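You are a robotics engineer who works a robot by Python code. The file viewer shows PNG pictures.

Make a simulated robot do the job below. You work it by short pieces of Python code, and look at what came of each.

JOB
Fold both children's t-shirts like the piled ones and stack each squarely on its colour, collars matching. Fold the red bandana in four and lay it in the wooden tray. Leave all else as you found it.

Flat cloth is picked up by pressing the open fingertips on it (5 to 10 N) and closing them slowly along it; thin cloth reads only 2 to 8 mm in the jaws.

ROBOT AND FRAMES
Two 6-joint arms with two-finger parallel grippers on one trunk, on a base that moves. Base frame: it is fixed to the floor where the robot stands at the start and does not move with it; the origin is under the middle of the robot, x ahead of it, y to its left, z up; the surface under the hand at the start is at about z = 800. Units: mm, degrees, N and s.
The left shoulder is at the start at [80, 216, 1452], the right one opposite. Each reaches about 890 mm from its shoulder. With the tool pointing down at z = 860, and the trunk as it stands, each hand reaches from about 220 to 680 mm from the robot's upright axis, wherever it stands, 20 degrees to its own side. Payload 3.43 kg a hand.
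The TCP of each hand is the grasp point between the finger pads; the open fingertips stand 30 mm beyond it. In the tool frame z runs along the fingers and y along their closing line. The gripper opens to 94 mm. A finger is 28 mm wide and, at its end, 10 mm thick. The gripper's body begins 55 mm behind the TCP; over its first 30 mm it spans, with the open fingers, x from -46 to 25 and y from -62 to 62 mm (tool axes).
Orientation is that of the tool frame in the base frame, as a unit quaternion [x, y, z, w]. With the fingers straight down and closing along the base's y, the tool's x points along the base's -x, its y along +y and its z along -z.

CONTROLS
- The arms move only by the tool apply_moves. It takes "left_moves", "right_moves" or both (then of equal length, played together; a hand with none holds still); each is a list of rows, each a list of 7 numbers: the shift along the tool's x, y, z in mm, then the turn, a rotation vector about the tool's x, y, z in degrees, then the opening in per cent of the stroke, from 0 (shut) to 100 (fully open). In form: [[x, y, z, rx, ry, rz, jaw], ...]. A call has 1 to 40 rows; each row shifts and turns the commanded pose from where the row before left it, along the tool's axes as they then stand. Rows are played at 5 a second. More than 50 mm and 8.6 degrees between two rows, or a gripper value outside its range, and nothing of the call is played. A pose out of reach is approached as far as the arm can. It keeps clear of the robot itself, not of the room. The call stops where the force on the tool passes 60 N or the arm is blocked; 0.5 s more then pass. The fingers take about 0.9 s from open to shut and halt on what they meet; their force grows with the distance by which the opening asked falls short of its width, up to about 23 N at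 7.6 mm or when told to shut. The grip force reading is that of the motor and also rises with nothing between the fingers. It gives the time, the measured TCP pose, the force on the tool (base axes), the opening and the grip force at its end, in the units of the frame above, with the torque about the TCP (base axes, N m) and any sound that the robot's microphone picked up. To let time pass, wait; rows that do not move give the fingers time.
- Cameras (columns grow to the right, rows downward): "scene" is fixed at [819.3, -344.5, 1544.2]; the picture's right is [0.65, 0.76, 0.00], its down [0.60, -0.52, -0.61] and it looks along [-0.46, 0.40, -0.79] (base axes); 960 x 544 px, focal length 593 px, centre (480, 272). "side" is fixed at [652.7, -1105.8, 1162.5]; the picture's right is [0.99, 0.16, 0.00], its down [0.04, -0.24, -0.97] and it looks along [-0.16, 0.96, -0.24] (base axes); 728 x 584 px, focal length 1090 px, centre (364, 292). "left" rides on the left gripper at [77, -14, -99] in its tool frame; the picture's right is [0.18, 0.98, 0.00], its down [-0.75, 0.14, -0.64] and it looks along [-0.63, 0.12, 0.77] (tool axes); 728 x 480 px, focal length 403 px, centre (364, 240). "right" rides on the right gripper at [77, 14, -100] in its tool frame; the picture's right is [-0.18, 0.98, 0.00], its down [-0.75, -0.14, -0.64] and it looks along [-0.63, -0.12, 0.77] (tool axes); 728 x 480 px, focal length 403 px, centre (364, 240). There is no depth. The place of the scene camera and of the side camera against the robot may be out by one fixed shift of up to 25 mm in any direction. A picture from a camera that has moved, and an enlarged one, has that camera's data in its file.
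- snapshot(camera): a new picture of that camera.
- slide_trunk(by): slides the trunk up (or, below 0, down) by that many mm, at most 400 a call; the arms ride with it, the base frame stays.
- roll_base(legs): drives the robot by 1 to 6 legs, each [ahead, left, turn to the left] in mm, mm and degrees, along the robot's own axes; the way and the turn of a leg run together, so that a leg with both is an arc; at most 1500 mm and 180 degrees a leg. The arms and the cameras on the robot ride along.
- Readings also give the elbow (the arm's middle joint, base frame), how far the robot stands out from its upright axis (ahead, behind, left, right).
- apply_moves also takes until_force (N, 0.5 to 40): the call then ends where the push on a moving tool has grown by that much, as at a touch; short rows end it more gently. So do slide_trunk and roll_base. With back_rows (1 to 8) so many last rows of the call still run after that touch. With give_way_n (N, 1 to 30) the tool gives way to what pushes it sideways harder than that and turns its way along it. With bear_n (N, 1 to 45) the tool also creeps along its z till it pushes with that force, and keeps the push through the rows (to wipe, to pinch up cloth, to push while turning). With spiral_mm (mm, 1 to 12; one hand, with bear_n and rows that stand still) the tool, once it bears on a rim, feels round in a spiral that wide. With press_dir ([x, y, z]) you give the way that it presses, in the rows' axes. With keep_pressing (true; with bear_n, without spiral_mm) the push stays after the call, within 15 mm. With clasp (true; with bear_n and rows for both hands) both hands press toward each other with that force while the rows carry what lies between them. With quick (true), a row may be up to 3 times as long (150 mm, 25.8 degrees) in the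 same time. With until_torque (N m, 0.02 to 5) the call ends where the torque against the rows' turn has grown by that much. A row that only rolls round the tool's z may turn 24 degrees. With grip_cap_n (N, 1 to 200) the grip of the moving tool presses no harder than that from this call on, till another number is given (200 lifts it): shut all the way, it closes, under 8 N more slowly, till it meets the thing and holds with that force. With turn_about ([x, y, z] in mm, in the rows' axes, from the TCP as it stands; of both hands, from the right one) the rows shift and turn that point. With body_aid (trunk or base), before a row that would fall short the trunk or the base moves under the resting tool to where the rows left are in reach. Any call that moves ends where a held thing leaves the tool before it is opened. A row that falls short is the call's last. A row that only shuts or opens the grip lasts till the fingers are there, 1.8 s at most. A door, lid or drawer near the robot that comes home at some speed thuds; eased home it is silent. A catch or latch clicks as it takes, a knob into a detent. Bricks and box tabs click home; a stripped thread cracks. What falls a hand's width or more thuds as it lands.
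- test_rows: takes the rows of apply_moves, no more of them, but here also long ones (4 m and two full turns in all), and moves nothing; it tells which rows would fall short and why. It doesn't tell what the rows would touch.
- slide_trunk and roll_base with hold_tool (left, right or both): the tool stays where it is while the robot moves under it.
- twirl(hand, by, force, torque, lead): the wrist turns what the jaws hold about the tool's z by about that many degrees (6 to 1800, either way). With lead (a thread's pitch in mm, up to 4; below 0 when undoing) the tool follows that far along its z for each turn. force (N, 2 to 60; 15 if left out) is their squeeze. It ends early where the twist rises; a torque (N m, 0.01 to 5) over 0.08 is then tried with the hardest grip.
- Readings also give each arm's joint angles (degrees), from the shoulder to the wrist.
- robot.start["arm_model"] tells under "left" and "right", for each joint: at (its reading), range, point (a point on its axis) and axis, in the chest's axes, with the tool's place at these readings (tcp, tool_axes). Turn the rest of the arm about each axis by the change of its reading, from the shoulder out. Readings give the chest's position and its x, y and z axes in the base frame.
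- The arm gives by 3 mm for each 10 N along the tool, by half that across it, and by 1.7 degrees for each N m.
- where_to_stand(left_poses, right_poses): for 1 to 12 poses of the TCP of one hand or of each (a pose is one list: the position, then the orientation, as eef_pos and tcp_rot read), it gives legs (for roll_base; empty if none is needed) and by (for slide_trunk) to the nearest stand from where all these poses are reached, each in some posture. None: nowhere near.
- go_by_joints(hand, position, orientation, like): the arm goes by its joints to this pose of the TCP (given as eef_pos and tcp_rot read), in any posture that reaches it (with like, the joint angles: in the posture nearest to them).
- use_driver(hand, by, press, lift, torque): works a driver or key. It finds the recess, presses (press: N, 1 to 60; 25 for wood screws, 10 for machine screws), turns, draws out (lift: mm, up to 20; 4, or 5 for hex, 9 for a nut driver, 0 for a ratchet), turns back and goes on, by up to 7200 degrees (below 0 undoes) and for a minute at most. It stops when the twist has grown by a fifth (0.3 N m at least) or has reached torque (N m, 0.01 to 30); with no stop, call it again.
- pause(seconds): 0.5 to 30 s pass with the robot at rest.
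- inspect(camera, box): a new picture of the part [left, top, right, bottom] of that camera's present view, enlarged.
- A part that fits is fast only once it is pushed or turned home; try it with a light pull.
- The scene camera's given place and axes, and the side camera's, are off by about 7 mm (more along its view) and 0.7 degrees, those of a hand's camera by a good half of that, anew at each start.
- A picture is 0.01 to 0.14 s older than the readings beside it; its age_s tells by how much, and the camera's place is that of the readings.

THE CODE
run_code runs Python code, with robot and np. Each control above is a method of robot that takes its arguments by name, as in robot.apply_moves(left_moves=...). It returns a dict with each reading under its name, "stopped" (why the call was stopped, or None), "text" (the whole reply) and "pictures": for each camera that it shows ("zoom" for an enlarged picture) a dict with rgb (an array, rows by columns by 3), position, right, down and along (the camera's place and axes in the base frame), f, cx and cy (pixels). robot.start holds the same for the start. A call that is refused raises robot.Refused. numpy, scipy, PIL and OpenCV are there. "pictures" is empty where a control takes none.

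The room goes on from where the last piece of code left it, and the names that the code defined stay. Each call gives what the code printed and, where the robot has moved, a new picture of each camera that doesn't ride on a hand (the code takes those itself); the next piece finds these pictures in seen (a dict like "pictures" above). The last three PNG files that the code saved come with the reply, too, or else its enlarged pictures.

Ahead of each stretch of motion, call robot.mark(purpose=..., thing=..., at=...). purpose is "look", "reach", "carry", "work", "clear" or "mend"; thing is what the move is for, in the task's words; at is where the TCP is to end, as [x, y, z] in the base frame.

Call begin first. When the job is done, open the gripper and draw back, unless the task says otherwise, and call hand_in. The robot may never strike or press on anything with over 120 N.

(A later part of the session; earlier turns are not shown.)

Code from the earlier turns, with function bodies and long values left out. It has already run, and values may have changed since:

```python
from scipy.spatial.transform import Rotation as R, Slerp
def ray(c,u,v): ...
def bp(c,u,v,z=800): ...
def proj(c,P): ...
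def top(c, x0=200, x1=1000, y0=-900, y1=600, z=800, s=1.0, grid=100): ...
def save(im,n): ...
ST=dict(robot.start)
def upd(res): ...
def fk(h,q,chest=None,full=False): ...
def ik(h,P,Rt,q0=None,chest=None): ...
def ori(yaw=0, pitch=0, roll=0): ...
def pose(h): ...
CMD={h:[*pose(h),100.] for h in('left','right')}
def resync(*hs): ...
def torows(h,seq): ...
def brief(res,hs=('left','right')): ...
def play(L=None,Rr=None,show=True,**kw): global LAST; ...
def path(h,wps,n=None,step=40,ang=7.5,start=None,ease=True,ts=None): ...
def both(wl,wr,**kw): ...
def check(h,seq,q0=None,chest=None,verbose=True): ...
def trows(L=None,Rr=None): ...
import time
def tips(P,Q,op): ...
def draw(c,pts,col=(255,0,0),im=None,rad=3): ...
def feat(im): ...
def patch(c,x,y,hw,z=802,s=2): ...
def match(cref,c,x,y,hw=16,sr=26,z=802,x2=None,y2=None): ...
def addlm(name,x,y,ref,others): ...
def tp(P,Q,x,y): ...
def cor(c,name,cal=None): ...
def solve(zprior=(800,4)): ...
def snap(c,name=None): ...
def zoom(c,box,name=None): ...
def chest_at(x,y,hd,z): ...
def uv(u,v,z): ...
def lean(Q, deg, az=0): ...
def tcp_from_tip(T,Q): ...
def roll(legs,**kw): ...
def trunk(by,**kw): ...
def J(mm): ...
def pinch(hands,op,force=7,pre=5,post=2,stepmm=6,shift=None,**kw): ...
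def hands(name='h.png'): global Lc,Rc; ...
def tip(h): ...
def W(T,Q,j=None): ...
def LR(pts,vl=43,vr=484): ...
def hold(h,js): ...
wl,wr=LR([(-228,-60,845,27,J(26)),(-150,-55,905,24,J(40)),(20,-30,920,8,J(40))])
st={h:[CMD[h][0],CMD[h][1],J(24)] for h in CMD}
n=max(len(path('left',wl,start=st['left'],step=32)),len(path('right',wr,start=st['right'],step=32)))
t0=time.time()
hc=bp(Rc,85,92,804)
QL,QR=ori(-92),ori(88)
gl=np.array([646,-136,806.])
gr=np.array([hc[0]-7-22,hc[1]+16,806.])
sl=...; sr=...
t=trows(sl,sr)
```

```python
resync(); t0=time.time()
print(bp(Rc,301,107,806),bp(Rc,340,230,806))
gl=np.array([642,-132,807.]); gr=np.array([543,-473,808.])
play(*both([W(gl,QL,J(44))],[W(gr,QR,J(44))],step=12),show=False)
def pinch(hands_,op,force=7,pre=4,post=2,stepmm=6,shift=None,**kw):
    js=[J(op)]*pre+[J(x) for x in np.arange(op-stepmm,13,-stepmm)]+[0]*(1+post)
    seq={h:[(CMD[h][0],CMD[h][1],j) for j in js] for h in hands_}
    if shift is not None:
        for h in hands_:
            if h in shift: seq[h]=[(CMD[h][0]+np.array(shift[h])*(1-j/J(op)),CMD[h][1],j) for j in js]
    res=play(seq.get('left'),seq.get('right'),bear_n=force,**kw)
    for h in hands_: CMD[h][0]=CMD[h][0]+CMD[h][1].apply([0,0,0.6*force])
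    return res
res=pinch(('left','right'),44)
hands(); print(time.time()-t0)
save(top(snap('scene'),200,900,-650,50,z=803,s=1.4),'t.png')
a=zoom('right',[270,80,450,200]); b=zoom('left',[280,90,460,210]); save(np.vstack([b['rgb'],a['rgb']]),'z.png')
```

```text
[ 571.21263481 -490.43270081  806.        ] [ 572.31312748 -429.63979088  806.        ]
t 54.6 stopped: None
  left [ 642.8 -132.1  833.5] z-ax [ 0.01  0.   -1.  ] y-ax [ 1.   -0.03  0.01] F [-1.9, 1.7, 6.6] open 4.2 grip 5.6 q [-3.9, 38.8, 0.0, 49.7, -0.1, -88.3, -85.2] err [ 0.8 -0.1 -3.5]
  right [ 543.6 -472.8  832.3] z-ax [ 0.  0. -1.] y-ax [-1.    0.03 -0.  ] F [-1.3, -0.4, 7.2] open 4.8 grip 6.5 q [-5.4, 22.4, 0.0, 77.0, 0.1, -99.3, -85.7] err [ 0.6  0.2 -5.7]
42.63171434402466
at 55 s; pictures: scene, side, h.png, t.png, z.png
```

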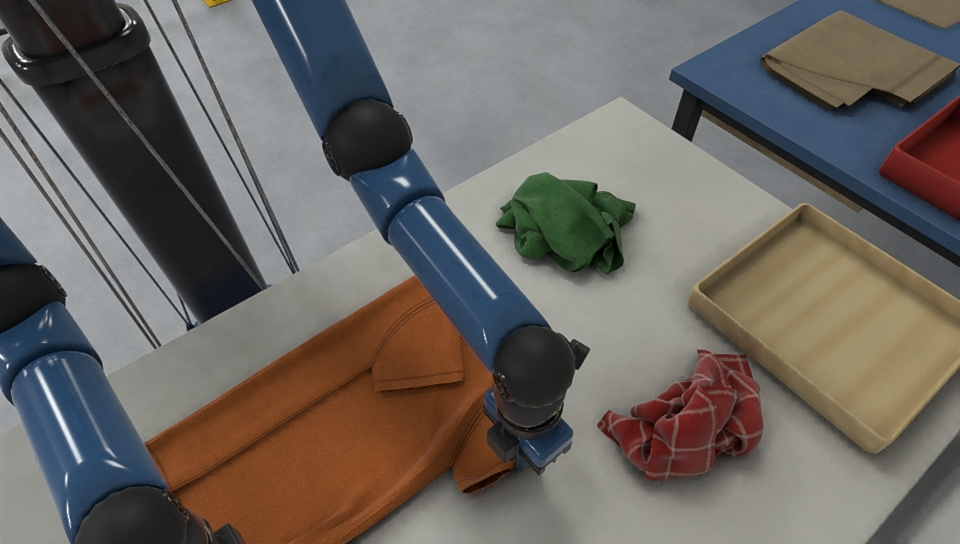

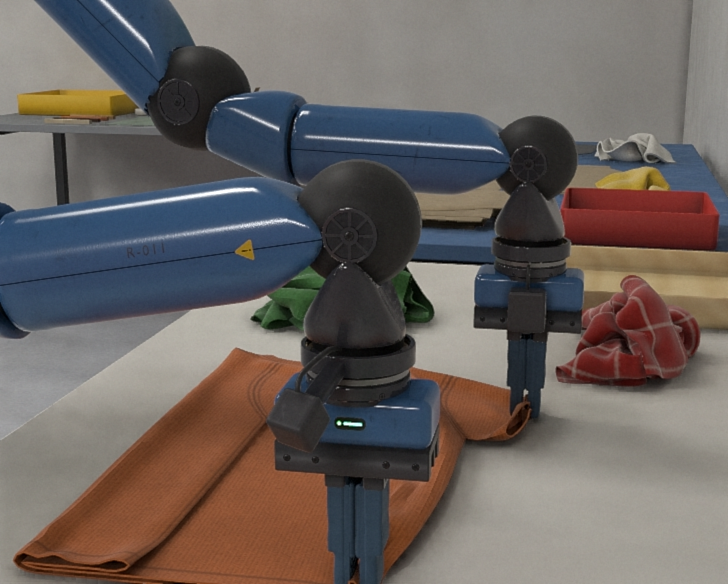

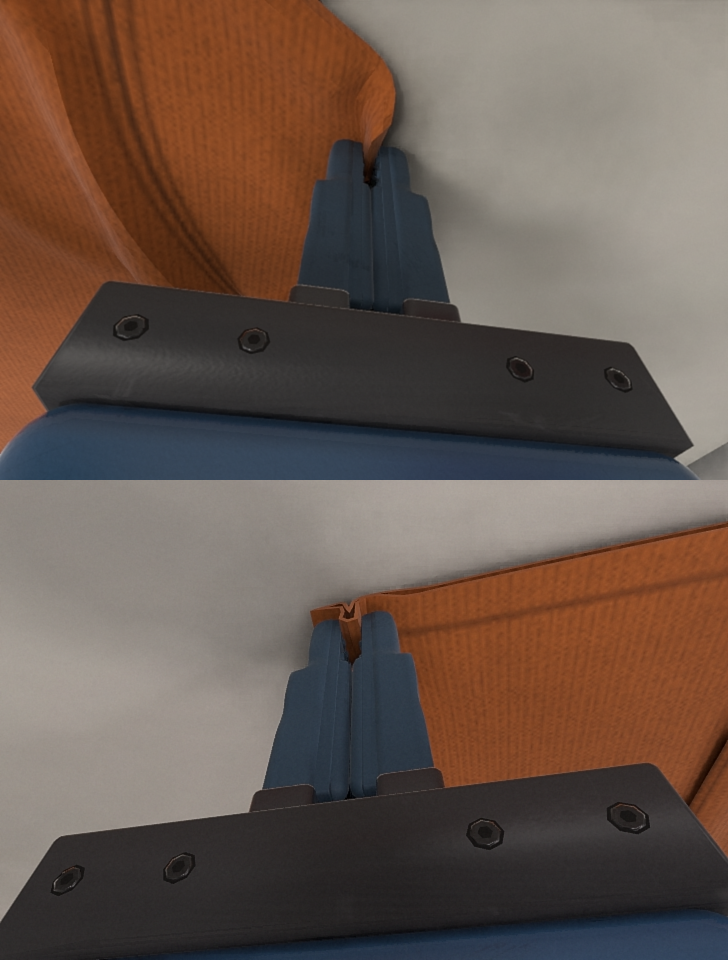

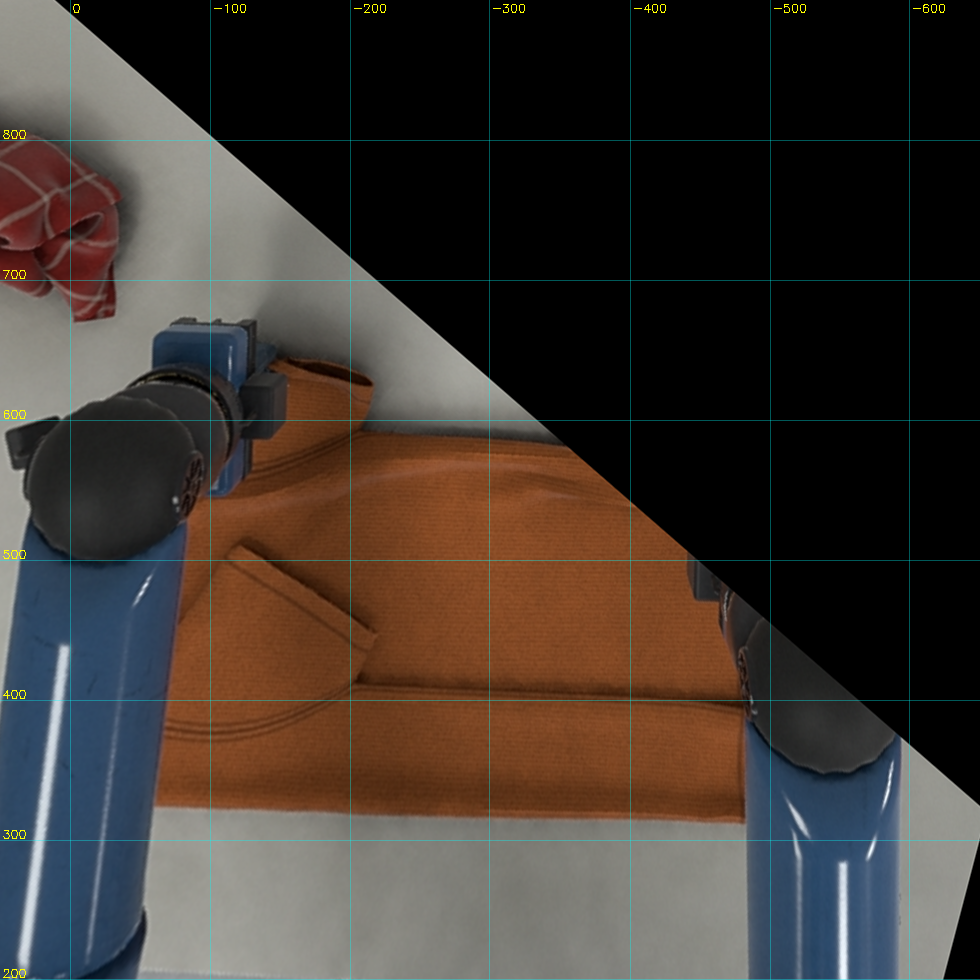

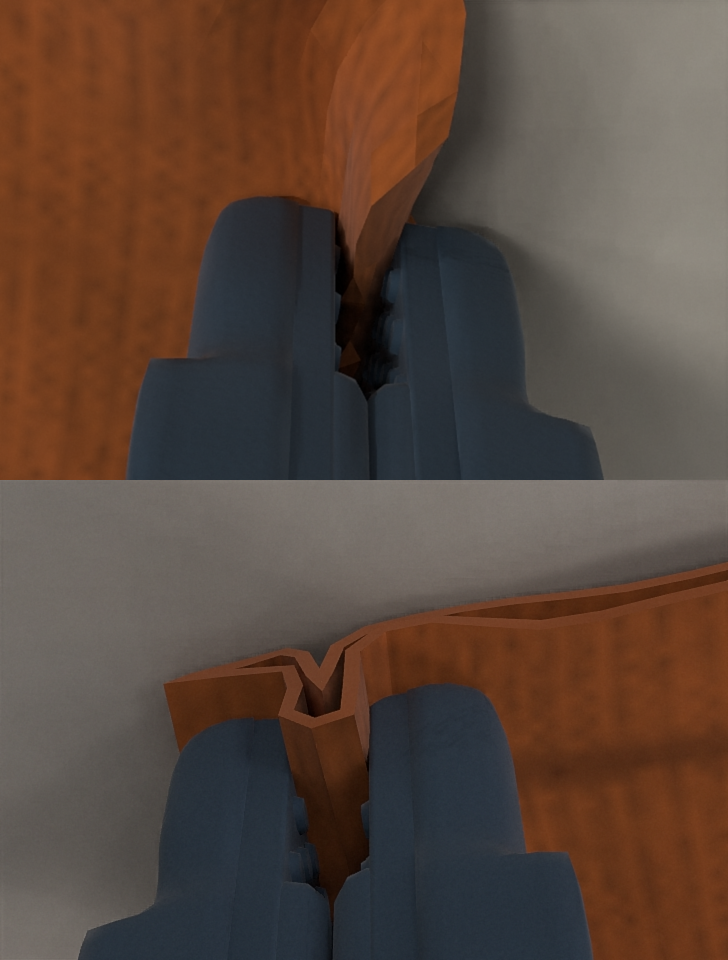

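```python
t0=time.time()
def ease(n,e=.2):
    u=np.arange(1,n+1)/n; v=1/(1-e)
    return np.where(u<e,v*u*u/(2*e),np.where(u>1-e,1-v*(1-u)**2/(2*e),v*(u-e/2)))
def arc(T0,T1,H,Q0,Q1,n,j=0):
    T0=np.array(T0,float);T1=np.array(T1,float); sl_=Slerp([0,1],R.concatenate([Q0,Q1])); out=[]
    for u in ease(n):
        u=min(u,1.); s=.65*(1-np.cos(np.pi*u))/2+.35*u
        T=T0+(T1-T0)*s+np.array([0,0,H*np.sin(np.pi*u)]); Q=sl_(u); out.append((tcp_from_tip(T,Q),Q,j))
    return out
TL0,TR0=tip('left'),tip('right')
sl=arc(TL0,[401,-125,824],92,QL,lean(QL,30,-2),15); sr=arc(TR0,[490,-471,817],26,QR,lean(QR,32,-2),15)
check('left',sl);check('right',sr);t=trows(sl,sr)
if 'every row' in t['text']:
    robot.mark(purpose="work",thing="orange t-shirt: fold second side over",at=[float(x) for x in sl[-1][0]])
    play(sl,sr); hands(); print(time.time()-t0)
    save(top(snap('scene'),200,900,-650,50,z=807,s=1.4),'t.png')
```

```text
left n 15 worst 0.0 min [ -12.  -22.    0.   51.   -7. -108.  -85.] max [ -4.  38.   0. 127.  -0. -74. -77.] maxstep 11.2
right n 15 worst 0.0 min [ -8.  -6.   0.  77.  -4. -99. -85.] max [ -5.  22.   0. 110.  -0. -72. -83.] maxstep 4.4
every row is in reach
t 57.9 stopped: None
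  left [ 386.3 -123.4  850.9] z-ax [ 0.49 -0.02 -0.87] y-ax [ 0.87 -0.03  0.49] F [0.9, -0.9, 0.2] open 4.2 grip 5.0 q [-11.6, -21.7, 0.0, 125.2, -6.0, -74.6, -77.4] err [0.3 1.1 0.9]
  right [ 474.2 -469.7  841.6] z-ax [ 0.53 -0.02 -0.85] y-ax [-0.85  0.03 -0.53] F [-1.3, 0.8, 0.0] open 4.5 grip 5.5 q [-8.4, -6.2, 0.0, 109.8, -4.4, -72.0, -82.1] err [ 0.1  0.7 -0.8]
22.62044906616211
at 58 s; pictures: scene, side, h.png, t.png
```

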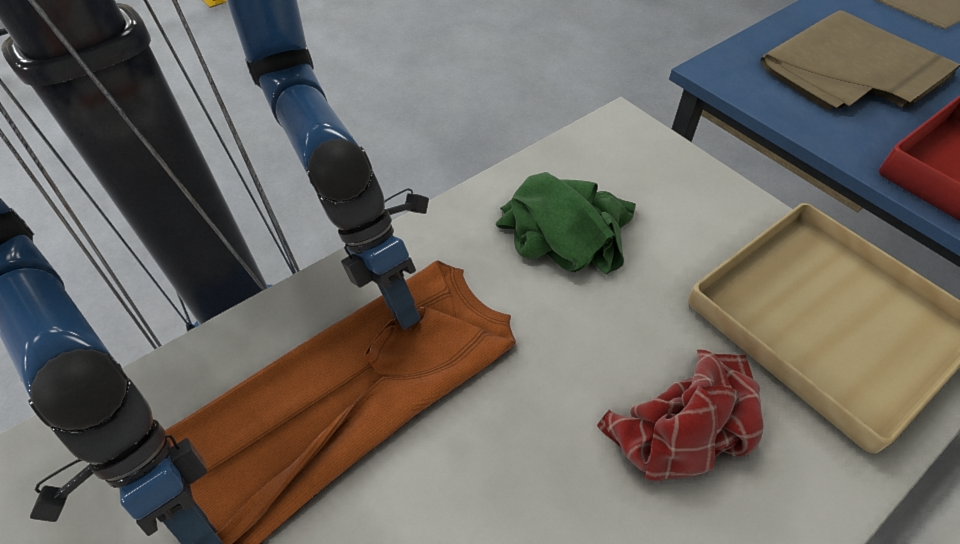

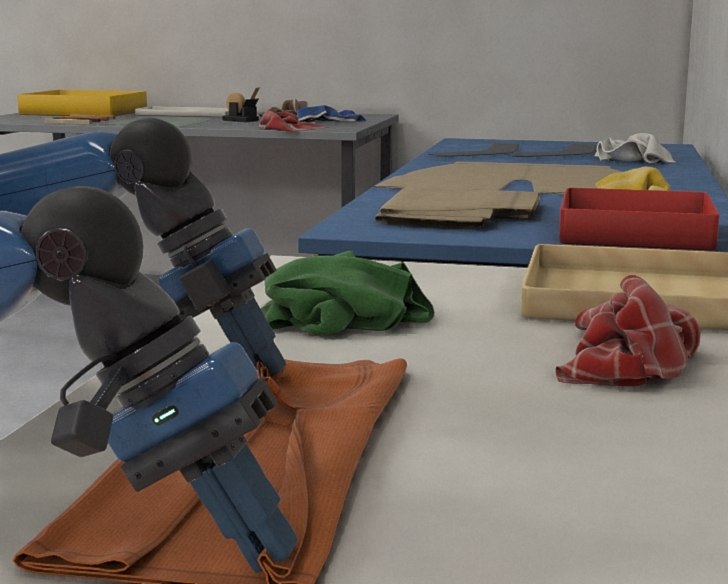

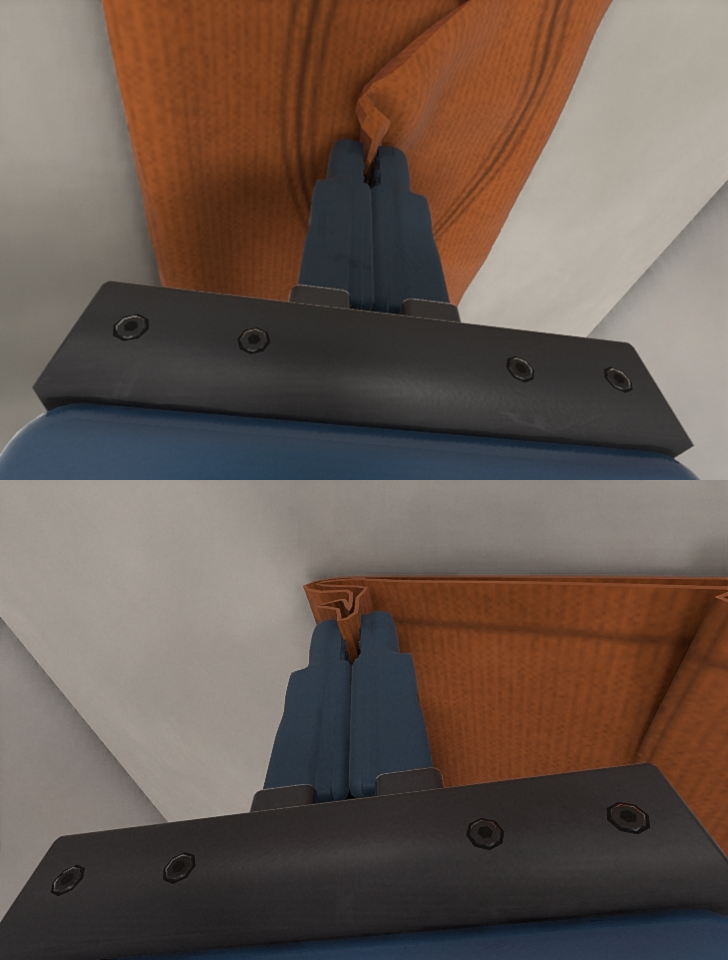

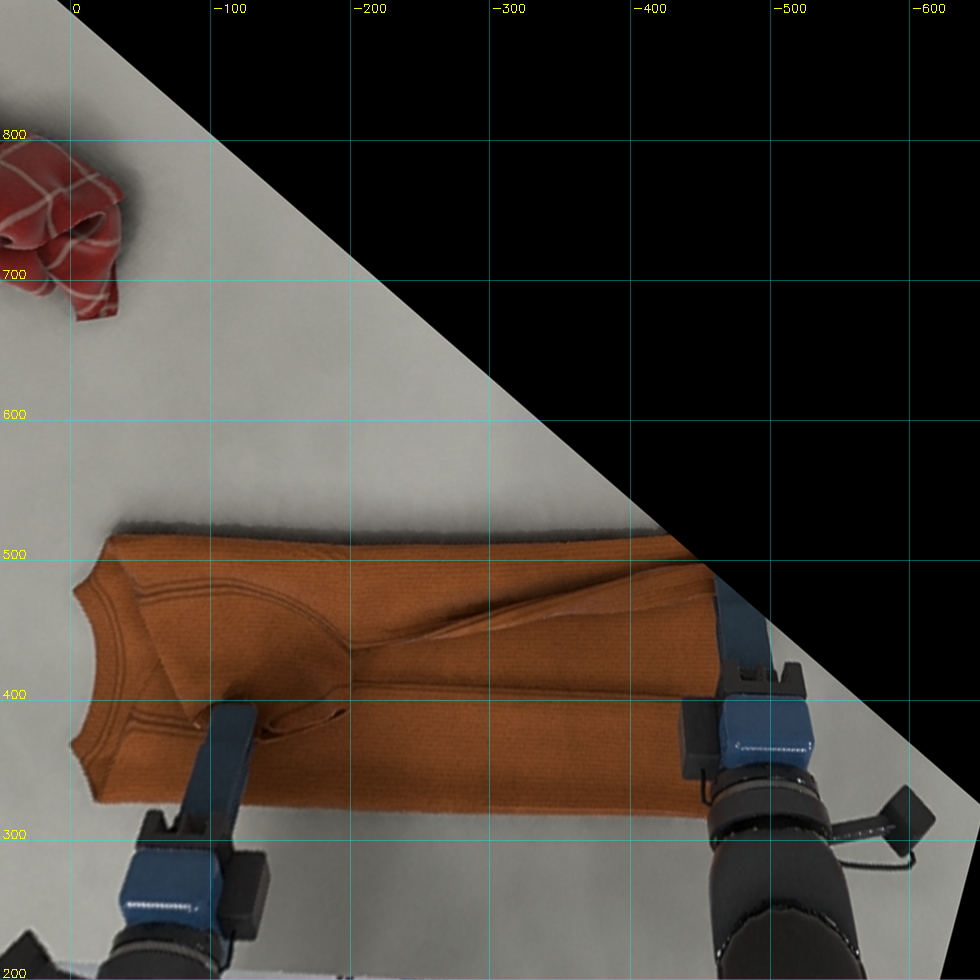

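```python
resync(); t0=time.time()
robot.mark(purpose="clear",thing="orange t-shirt",at=[350,-123,915])
pl,ql=pose('left');pr,qr=pose('right')
sl=[(pl+[1,0,-1],ql,0),(pl+[2,0,-2],ql,0),(pl+[2,0,-2],ql,J(24)),(pl+[2,0,-2],ql,J(24))]
sr=[(pr+[-4,0,1],qr,0),(pr+[-8,0,2],qr,0),(pr+[-8,0,2],qr,J(24)),(pr+[-8,0,2],qr,J(24))]
for d in(6,18,36,56,70):
    sl.append((pl+[2,0,-2]+np.array([-.55,0,.9])*d,ql,J(26))); sr.append((pr+[-8,0,2]+np.array([-.75,0,.85])*d,qr,J(26)))
t=trows(sl,sr)
if 'every row' in t['text']:
    play(sl,sr); hands(); print(time.time()-t0)
    save(top(snap('scene'),200,900,-650,50,z=807,s=1.4),'t.png')
```

```text
every row is in reach
t 61.1 stopped: None
  left [ 349.4 -124.   911.5] z-ax [ 0.5  -0.02 -0.87] y-ax [ 0.87 -0.03  0.5 ] F [0.9, -0.3, -1.8] open 27.2 grip 0.0 q [-14.8, -25.8, 0.0, 138.9, -7.6, -84.4, -75.4] err [-0.4 -0.6 -0.4]
  right [ 413.4 -470.7  902.9] z-ax [ 0.53 -0.02 -0.85] y-ax [-0.85  0.03 -0.53] F [0.1, 0.0, -1.1] open 26.6 grip 0.0 q [-9.5, -13.8, 0.0, 128.0, -4.8, -82.6, -81.9] err [-0.3 -1.  -0.2]
16.58731985092163
at 61 s; pictures: scene, side, h.png, t.png
```

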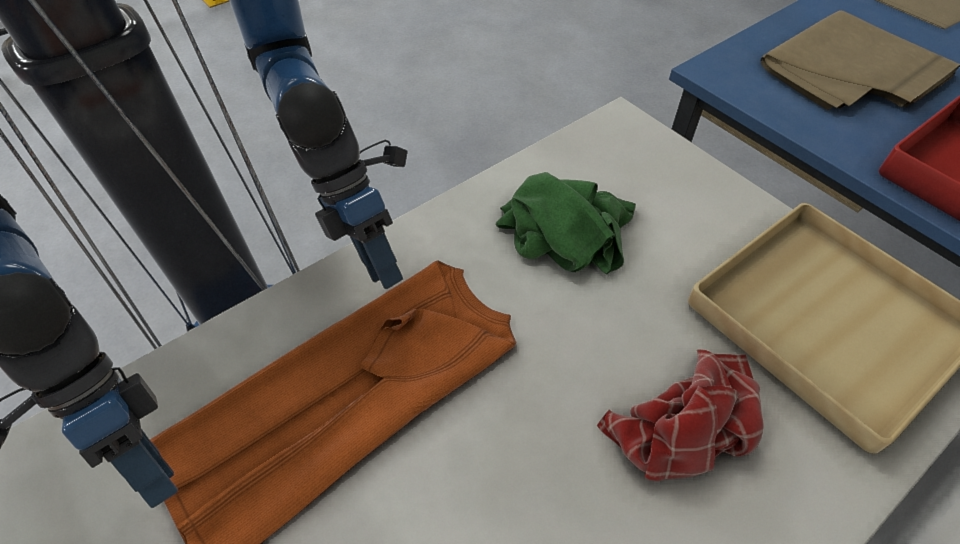

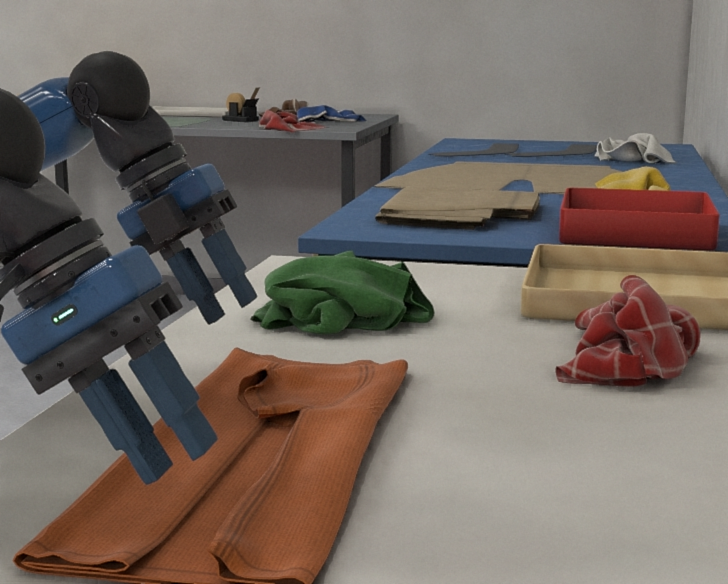

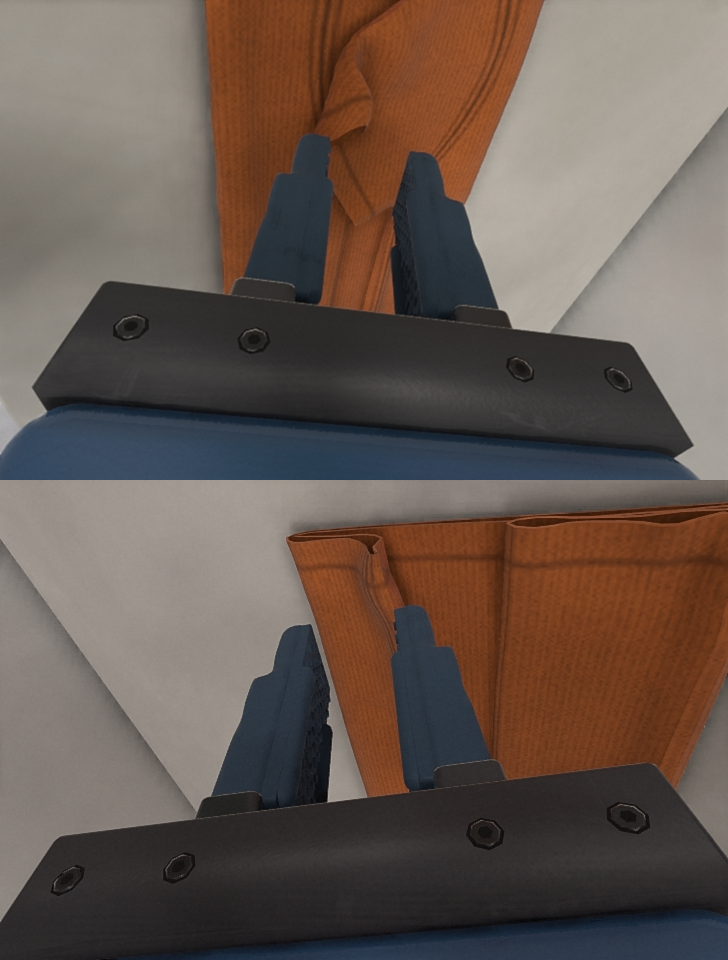

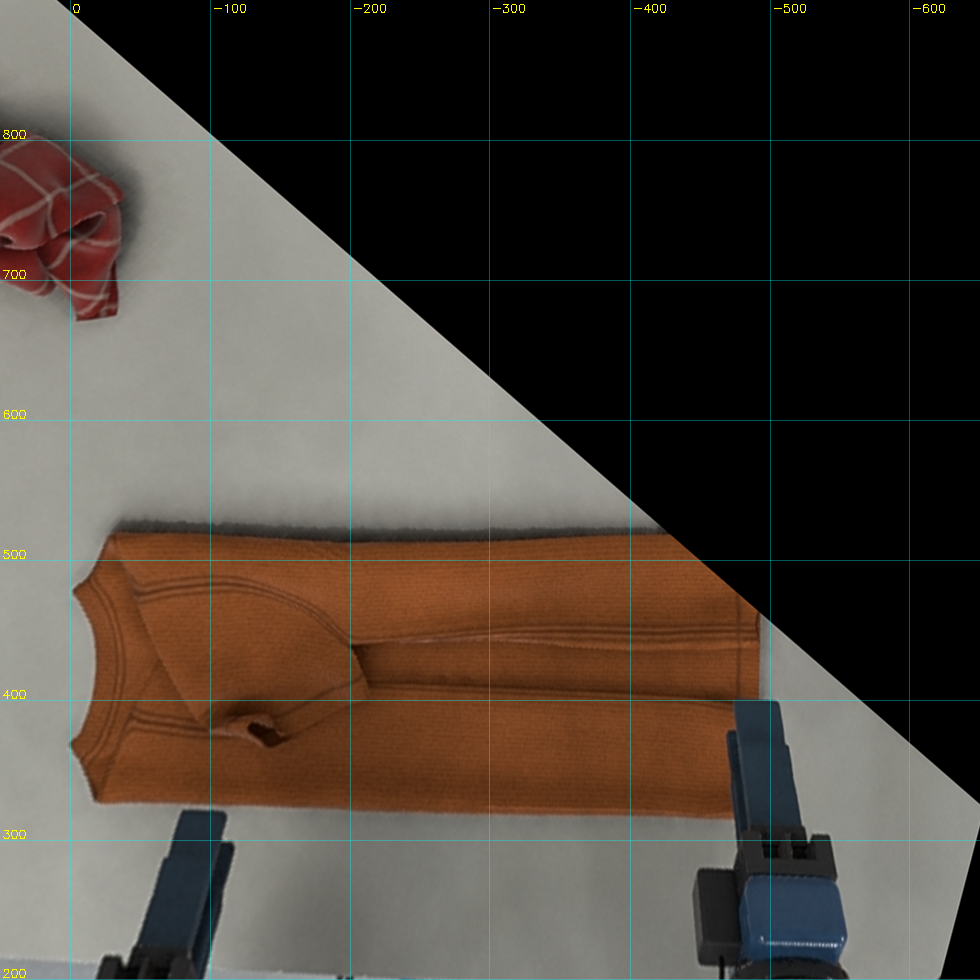

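```python
a=zoom('side',[190,330,420,470],'z0.png'); b=zoom('side',[0,460,360,584],'z1.png'); c=zoom('scene',[330,270,480,400],'z2.png')
```

```text
at 61 s; pictures: z0.png, z1.png, z2.png
```

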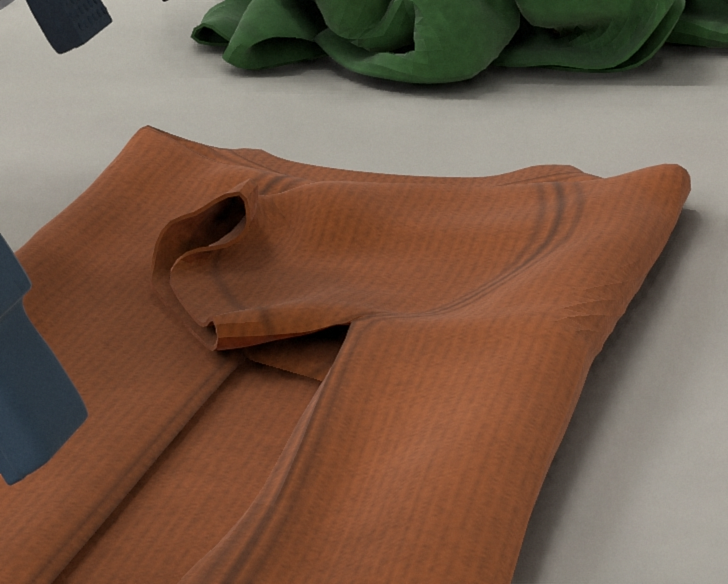

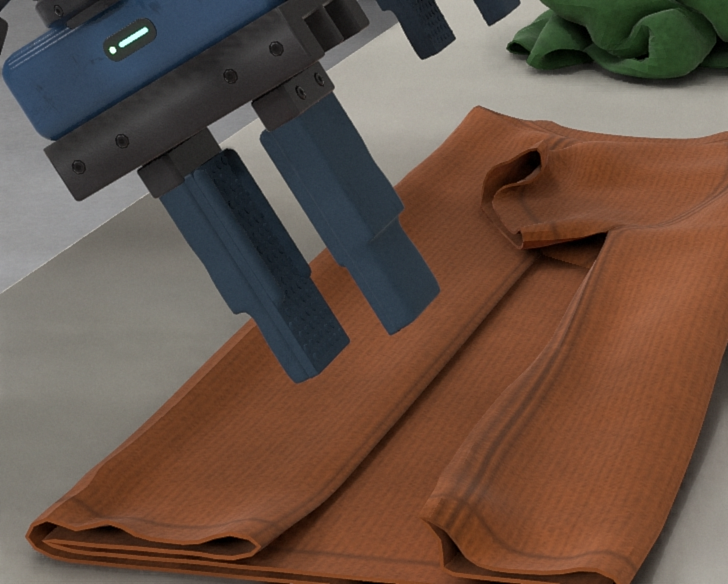

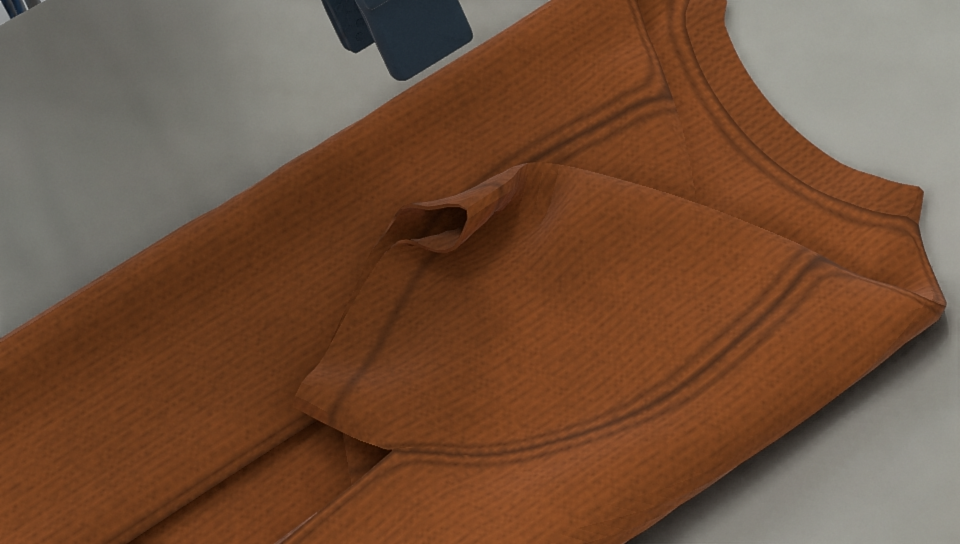

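```python
resync(); t0=time.time()
robot.mark(purpose="work",thing="orange t-shirt: smooth sleeve tip and flap edge",at=[325,-122,843])
ql,qr=lean(QL,28,-2),lean(QR,30,-2)
wl=[W([420,-122,865],ql,0),W([425,-122,824],ql,0),W([400,-122,818],ql,0),W([340,-121,817],ql,0),W([325,-121,822],ql,0),W([335,-140,880],lean(QL,24,-2),0)]
wr=[W([480,-462,860],qr,0),W([492,-462,822],qr,0),W([475,-462,816],qr,0),W([430,-461,814],qr,0),W([418,-461,820],qr,0),W([410,-470,880],qr,0)]
ts=[.17,.33,.43,.72,.8,1]
sl=path('left',wl,n=19,ts=ts);sr=path('right',wr,n=19,ts=ts)
sl=[(p,q,0) for p,q,j in sl];sr=[(p,q,0) for p,q,j in sr]
t=trows(sl,sr)
if 'every row' in t['text']:
    play(sl,sr); hands(); print(time.time()-t0)
    save(top(snap('scene'),200,900,-650,50,z=807,s=1.4),'t.png')
```

```text
every row is in reach
t 65.2 stopped: None
  left [ 323.  -138.5  907.9] z-ax [ 0.41 -0.02 -0.91] y-ax [ 0.91 -0.03  0.41] F [-0.7, -0.5, -1.9] open 0.0 grip 17.5 q [-20.4, -26.0, 0.0, 140.0, -8.5, -91.3, -70.6] err [0.2 1.1 0.5]
  right [ 395.1 -469.3  906.7] z-ax [ 0.5  -0.01 -0.87] y-ax [-0.87  0.03 -0.5 ] F [-0.9, 0.5, -1.0] open 0.0 grip 17.9 q [-9.8, -15.6, 0.0, 130.8, -4.3, -85.5, -82.1] err [0.1 0.2 0.7]
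12.133735656738281
at 65 s; pictures: scene, side, h.png, t.png
```

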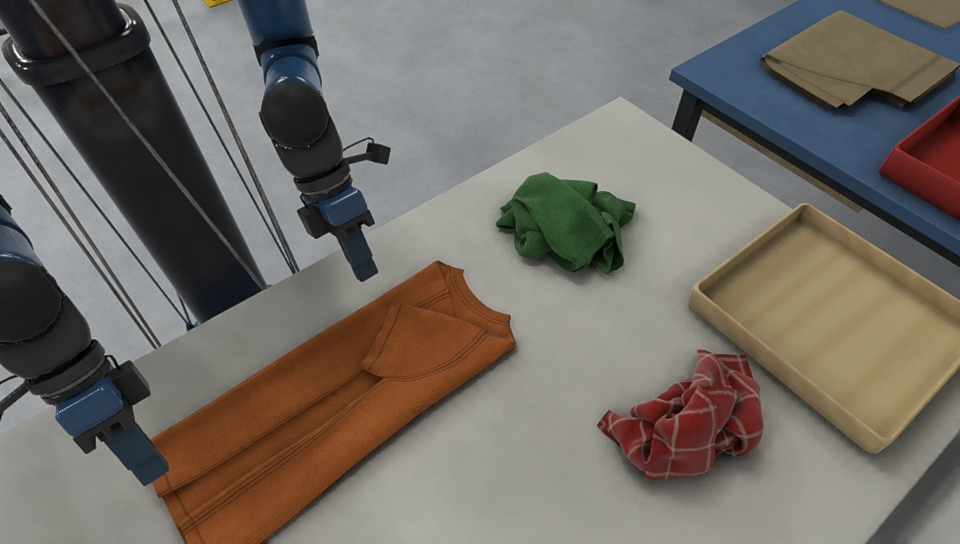

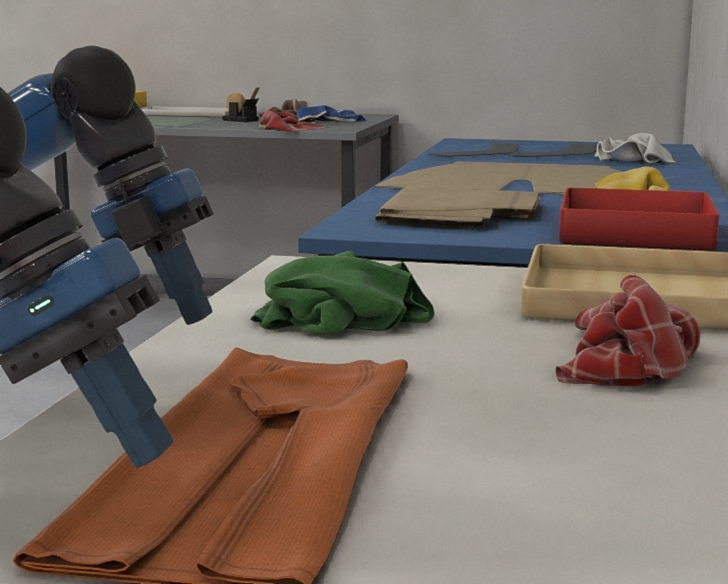

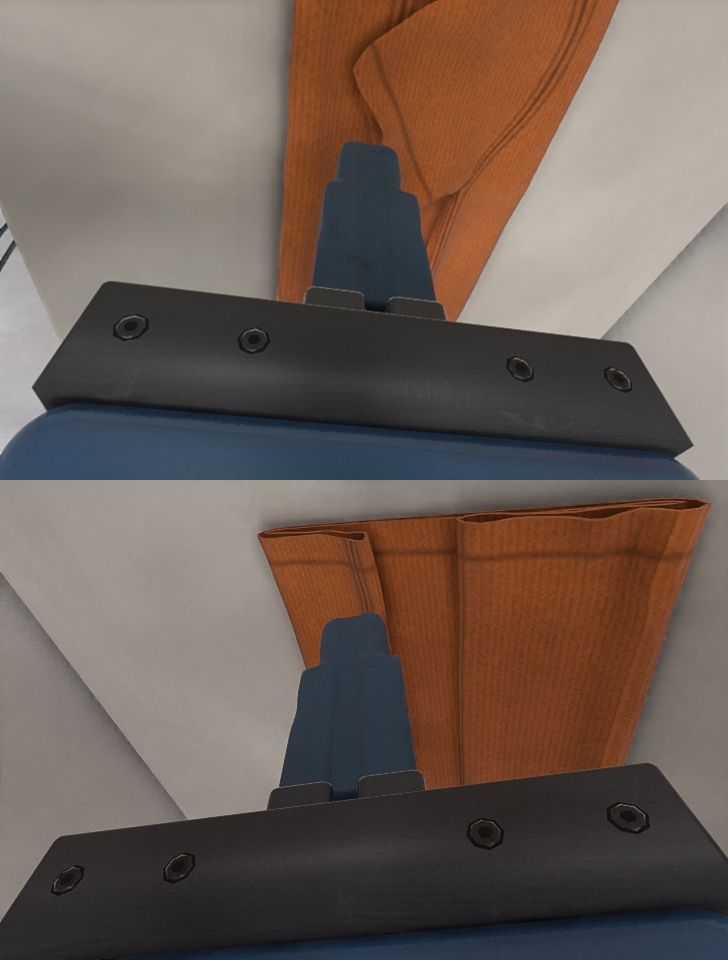

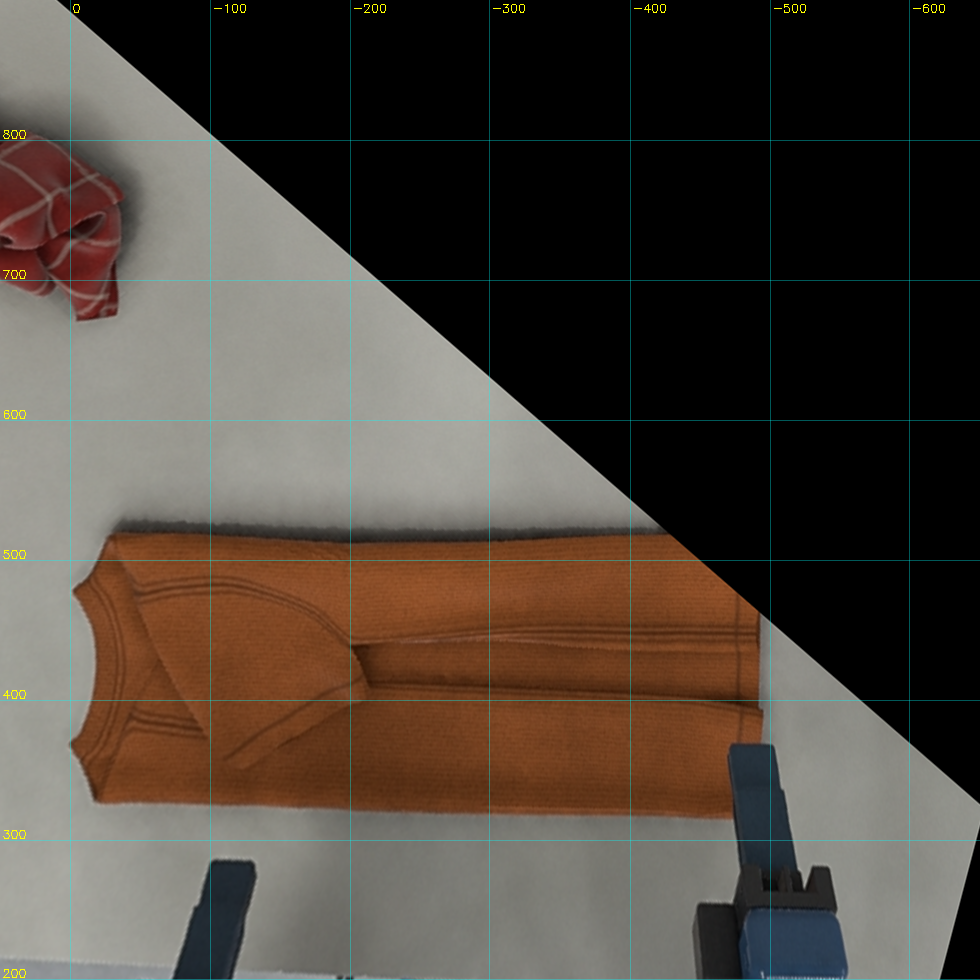

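```python
def spheres(h,q,chest=None):
    P,A,pts=fk(h,q,chest,True); S=[]
    for a,b,r,n in[(pts[1],pts[3],52,8),(pts[3],pts[5],45,9)]:
        S+=[(a+(b-a)*t,r) for t in np.linspace(0,1,n)]
    S+=[(pts[3],58),(pts[5],52)]
    cy=-14 if h=='left' else 14
    for x,y,z,r in[(0,0,-150,42),(0,0,-120,42),(0,32,-88,32),(0,-32,-88,32),(-28,0,-80,24),(0,40,-60,20),(0,-40,-60,20),(0,0,-30,26),(0,0,0,22),(0,0,18,16),(84,cy,-108,22),(58,cy,-125,14)]:
        S.append((P+A@np.array([x,y,z]),r))
    return np.array([s[0] for s in S]),np.array([s[1] for s in S])
def clear(ql,qr,chest=None):
    a,ra=spheres('left',ql,chest);b,rb=spheres('right',qr,chest)
    d=np.linalg.norm(a[:,None]-b[None],axis=-1)-ra[:,None]-rb[None]
    return d.min()
def chk2(sl,sr,chest=None,q0=(None,None),test=True):
    w1,q1=check('left',sl,q0[0],chest);w2,q2=check('right',sr,q0[1],chest)
    n=max(len(q1),len(q2)); c=[clear(q1[min(i,len(q1)-1)],q2[min(i,len(q2)-1)],chest) for i in range(n)]
    print('clearance min',round(min(c)),'at',int(np.argmin(c)),'end',round(c[-1]))
    ok=max(w1,w2)<1.5
    if test and chest is None: ok=('every row' in trows(sl,sr)['text']) and ok
    chk2.q=(q1[-1],q2[-1])
    return ok
resync()
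print([bp(Rc,u,v,807).round() for u,v in[(257,54),(370,56),(459,39),(711,23)]])
QF,QN=ori(-181),ori(-1)
gl=np.array([495,-462,812.]);gr=np.array([340,-459,812.])
sl,sr=both([W([450,-200,900],lean(ori(-125),12,-20),J(30)),W([505,-380,880],ori(-168),J(50)),W(gl+[0,0,25],QF,J(50))],[W([380,-480,890],lean(ori(55),18,-2),J(30)),W([342,-465,865],lean(ori(15),4,-2),J(50)),W(gr+[0,0,25],QN,J(50))],step=36)
chk2(sl,sr)
```

```text
[array([ 515., -490.,  807.]), array([ 441., -485.,  807.]), array([ 397., -490.,  807.]), array([ 314., -489.,  807.])]
left n 14 worst 0.0 min [ -40.  -23.    0.   55.   -7. -113. -138.] max [-15.  40.   0. 139.   0. -94. -75.] maxstep 9.2
right n 14 worst 0.0 min [ -10.  -15.    0.  122.   -4. -115.  -80.] max [ -7.  -8.   0. 133.   0. -87.   8.] maxstep 7.8
clearance min 8 at 13 end 8
every row is in reach
at 65 s; pictures: scene, side
```

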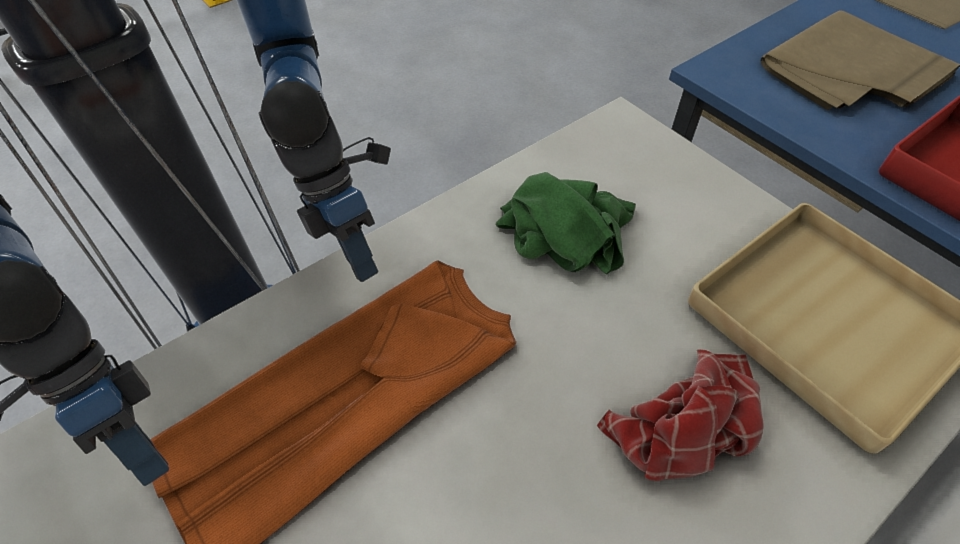

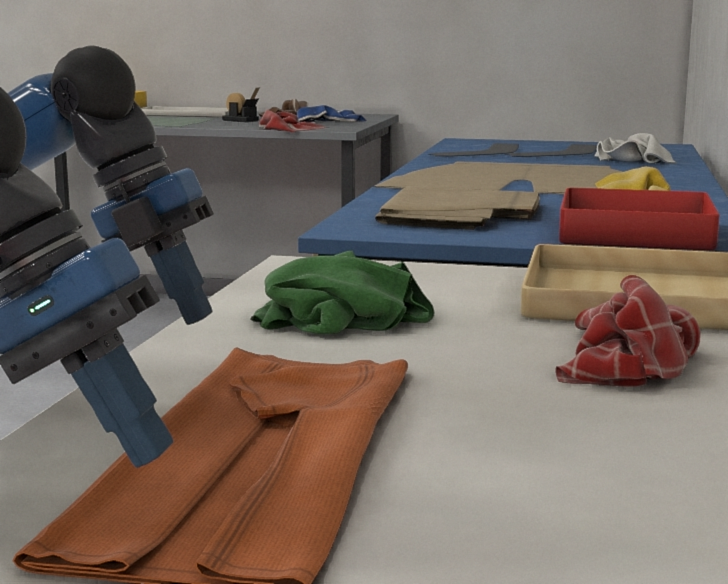

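```python
def evalcfg(ch,poses,q0=([-30,30,0,70,0,-100,-130],[10,0,0,110,0,-110,0])):
    out=[];ql,qr=q0
    for (Tl,Ql_),(Tr,Qr_) in poses:
        ql,el=ik('left',tcp_from_tip(Tl,Ql_),Ql_,ql,ch);qr,er=ik('right',tcp_from_tip(Tr,Qr_),Qr_,qr,ch)
        out.append((round(max(el,er)),round(clear(ql,qr,ch)),ql[[0,3,5,6]].round().astype(int).tolist(),qr[[0,3,5,6]].round().astype(int).tolist()))
    return out
for hd in(-15,-25,-35):
  for by in(-230,-280):
    for z in(1380,1440):
        ch=chest_at(-17,by,hd,z)
        ps=[(([495,-462,806],QF),([340,-459,806],QN)),(([495,-410,920],lean(QF,0)),([340,-407,920],lean(QN,6)))]
        print(hd,by,z,evalcfg(ch,ps))
```

```text
-15 -230 1380 [(0, 20, [-33, 43, -82, -133], [-15, 104, -101, 1]), (3, 31, [-29, 78, -109, -137], [-24, 124, -115, 10])]
-15 -230 1440 [(6, 30, [-33, 12, -60, -133], [-15, 93, -90, 1]), (0, 26, [-29, 70, -99, -137], [-24, 116, -105, 10])]
-15 -280 1380 [(0, 10, [-29, 59, -89, -137], [-23, 104, -101, 9]), (3, 24, [-25, 87, -113, -141], [-33, 122, -115, 18])]
-15 -280 1440 [(0, 18, [-29, 41, -75, -137], [-23, 93, -90, 9]), (0, 18, [-25, 79, -103, -141], [-33, 114, -105, 19])]
-25 -230 1380 [(0, 19, [-23, 60, -89, -133], [-25, 97, -100, 1]), (0, 32, [-19, 89, -113, -137], [-33, 117, -115, 9])]
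-25 -230 1440 [(0, 24, [-23, 43, -76, -133], [-25, 86, -90, 1]), (0, 28, [-19, 81, -103, -137], [-33, 109, -104, 9])]
-25 -280 1380 [(0, 10, [-20, 72, -94, -136], [-33, 97, -100, 9]), (3, 24, [-15, 97, -115, -141], [-41, 115, -115, 16])]
-25 -280 1440 [(0, 14, [-20, 58, -82, -136], [-33, 85, -89, 9]), (0, 19, [-15, 89, -106, -141], [-41, 107, -104, 17])]
-35 -230 1380 [(0, 18, [-13, 73, -94, -133], [-34, 89, -99, 0]), (5, 33, [-9, 99, -115, -137], [-42, 110, -114, 7])]
-35 -230 1440 [(0, 21, [-13, 59, -82, -133], [-34, 78, -88, 0]), (0, 27, [-9, 91, -106, -137], [-42, 102, -103, 7])]
-35 -280 1380 [(0, 9, [-9, 82, -97, -137], [-41, 89, -99, 7]), (12, 17, [-4, 106, -115, -142], [-49, 108, -113, 14])]
-35 -280 1440 [(0, 11, [-9, 70, -86, -137], [-41, 77, -88, 7]), (0, 18, [-4, 98, -108, -142], [-49, 100, -103, 14])]
at 65 s; pictures: none, as the robot has not moved
```

```python
def leg_to(x,y,hd,frm=None):
    x0,y0,h0=frm or ST['robot x, y, heading']; th=np.radians(hd-h0)
    d=np.array([x-x0,y-y0]); a=-(np.radians(h0)+th/2)
    v=np.array([[np.cos(a),-np.sin(a)],[np.sin(a),np.cos(a)]])@d/np.sinc(th/2/np.pi)
    return [float(v[0]),float(v[1]),float(hd-h0)]
t0=time.time()
robot.mark(purpose="reach",thing="orange t-shirt: hem corners",at=[495,-461,850])
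trunk(75)
roll([leg_to(-20,-220,-25)])
print(ST['left_eef_pos'],ST['right_eef_pos'],ST['stands out'])
gl=np.array([493,-459,812.]);gr=np.array([340,-458,812.])
sl,sr=both([W([490,-350,915],lean(ori(-150),8,-20),J(40)),W(gl+[0,0,25],QF,J(50))],[W([325,-500,905],lean(ori(28),12,-20),J(40)),W(gr+[0,0,25],QN,J(50))],step=36)
if chk2(sl,sr):
    play(sl,sr); hands()
    save(np.vstack([draw(Lc,tips(gl+[0,0,23],QF,50)),draw(Rc,tips(gr+[0,0,23],QN,50))]),'h.png')
```

```text
None [-16.6, -275.6, 1416.5] [322.6, -138.7, 982.1] [395.1, -469.2, 980.8]
None [-18.9, -222.6, -25.1] [-17.6, -224.1, 1416.5]
[348.1, -223.8, 982.4] [291.7, -557.4, 981.0] [440.0, 380.0, 380.0, 360.0]
left n 11 worst 0.0 min [ -24.  -23.    0.   58.   -7. -103. -132.] max [-14.  30.   0. 138.   0. -88. -75.] maxstep 11.2
right n 11 worst 0.0 min [ -24.  -15.    0.   96.   -7. -101.  -79.] max [-11.   3.   0. 130.  -0. -87.   0.] maxstep 9.0
clearance min 20 at 10 end 20
every row is in reach
t 71.1 stopped: None
  left [ 493.6 -458.3  866.5] z-ax [ 0.  0. -1.] y-ax [-0.02 -1.   -0.  ] F [1.6, -1.0, -0.3] open 48.6 grip 0.0 q [-24.0, 29.7, 0.0, 58.2, -0.2, -87.8, -132.1] err [ 0.6  0.7 -0.5]
  right [ 339.8 -457.4  866.7] z-ax [-0. -0. -1.] y-ax [ 0.02  1.   -0.  ] F [0.2, -0.5, -0.7] open 49.9 grip 0.1 q [-24.1, 3.0, 0.0, 96.3, -0.1, -99.4, 0.3] err [-0.2  0.6 -0.3]
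at 71 s; pictures: scene, side, h.png
```

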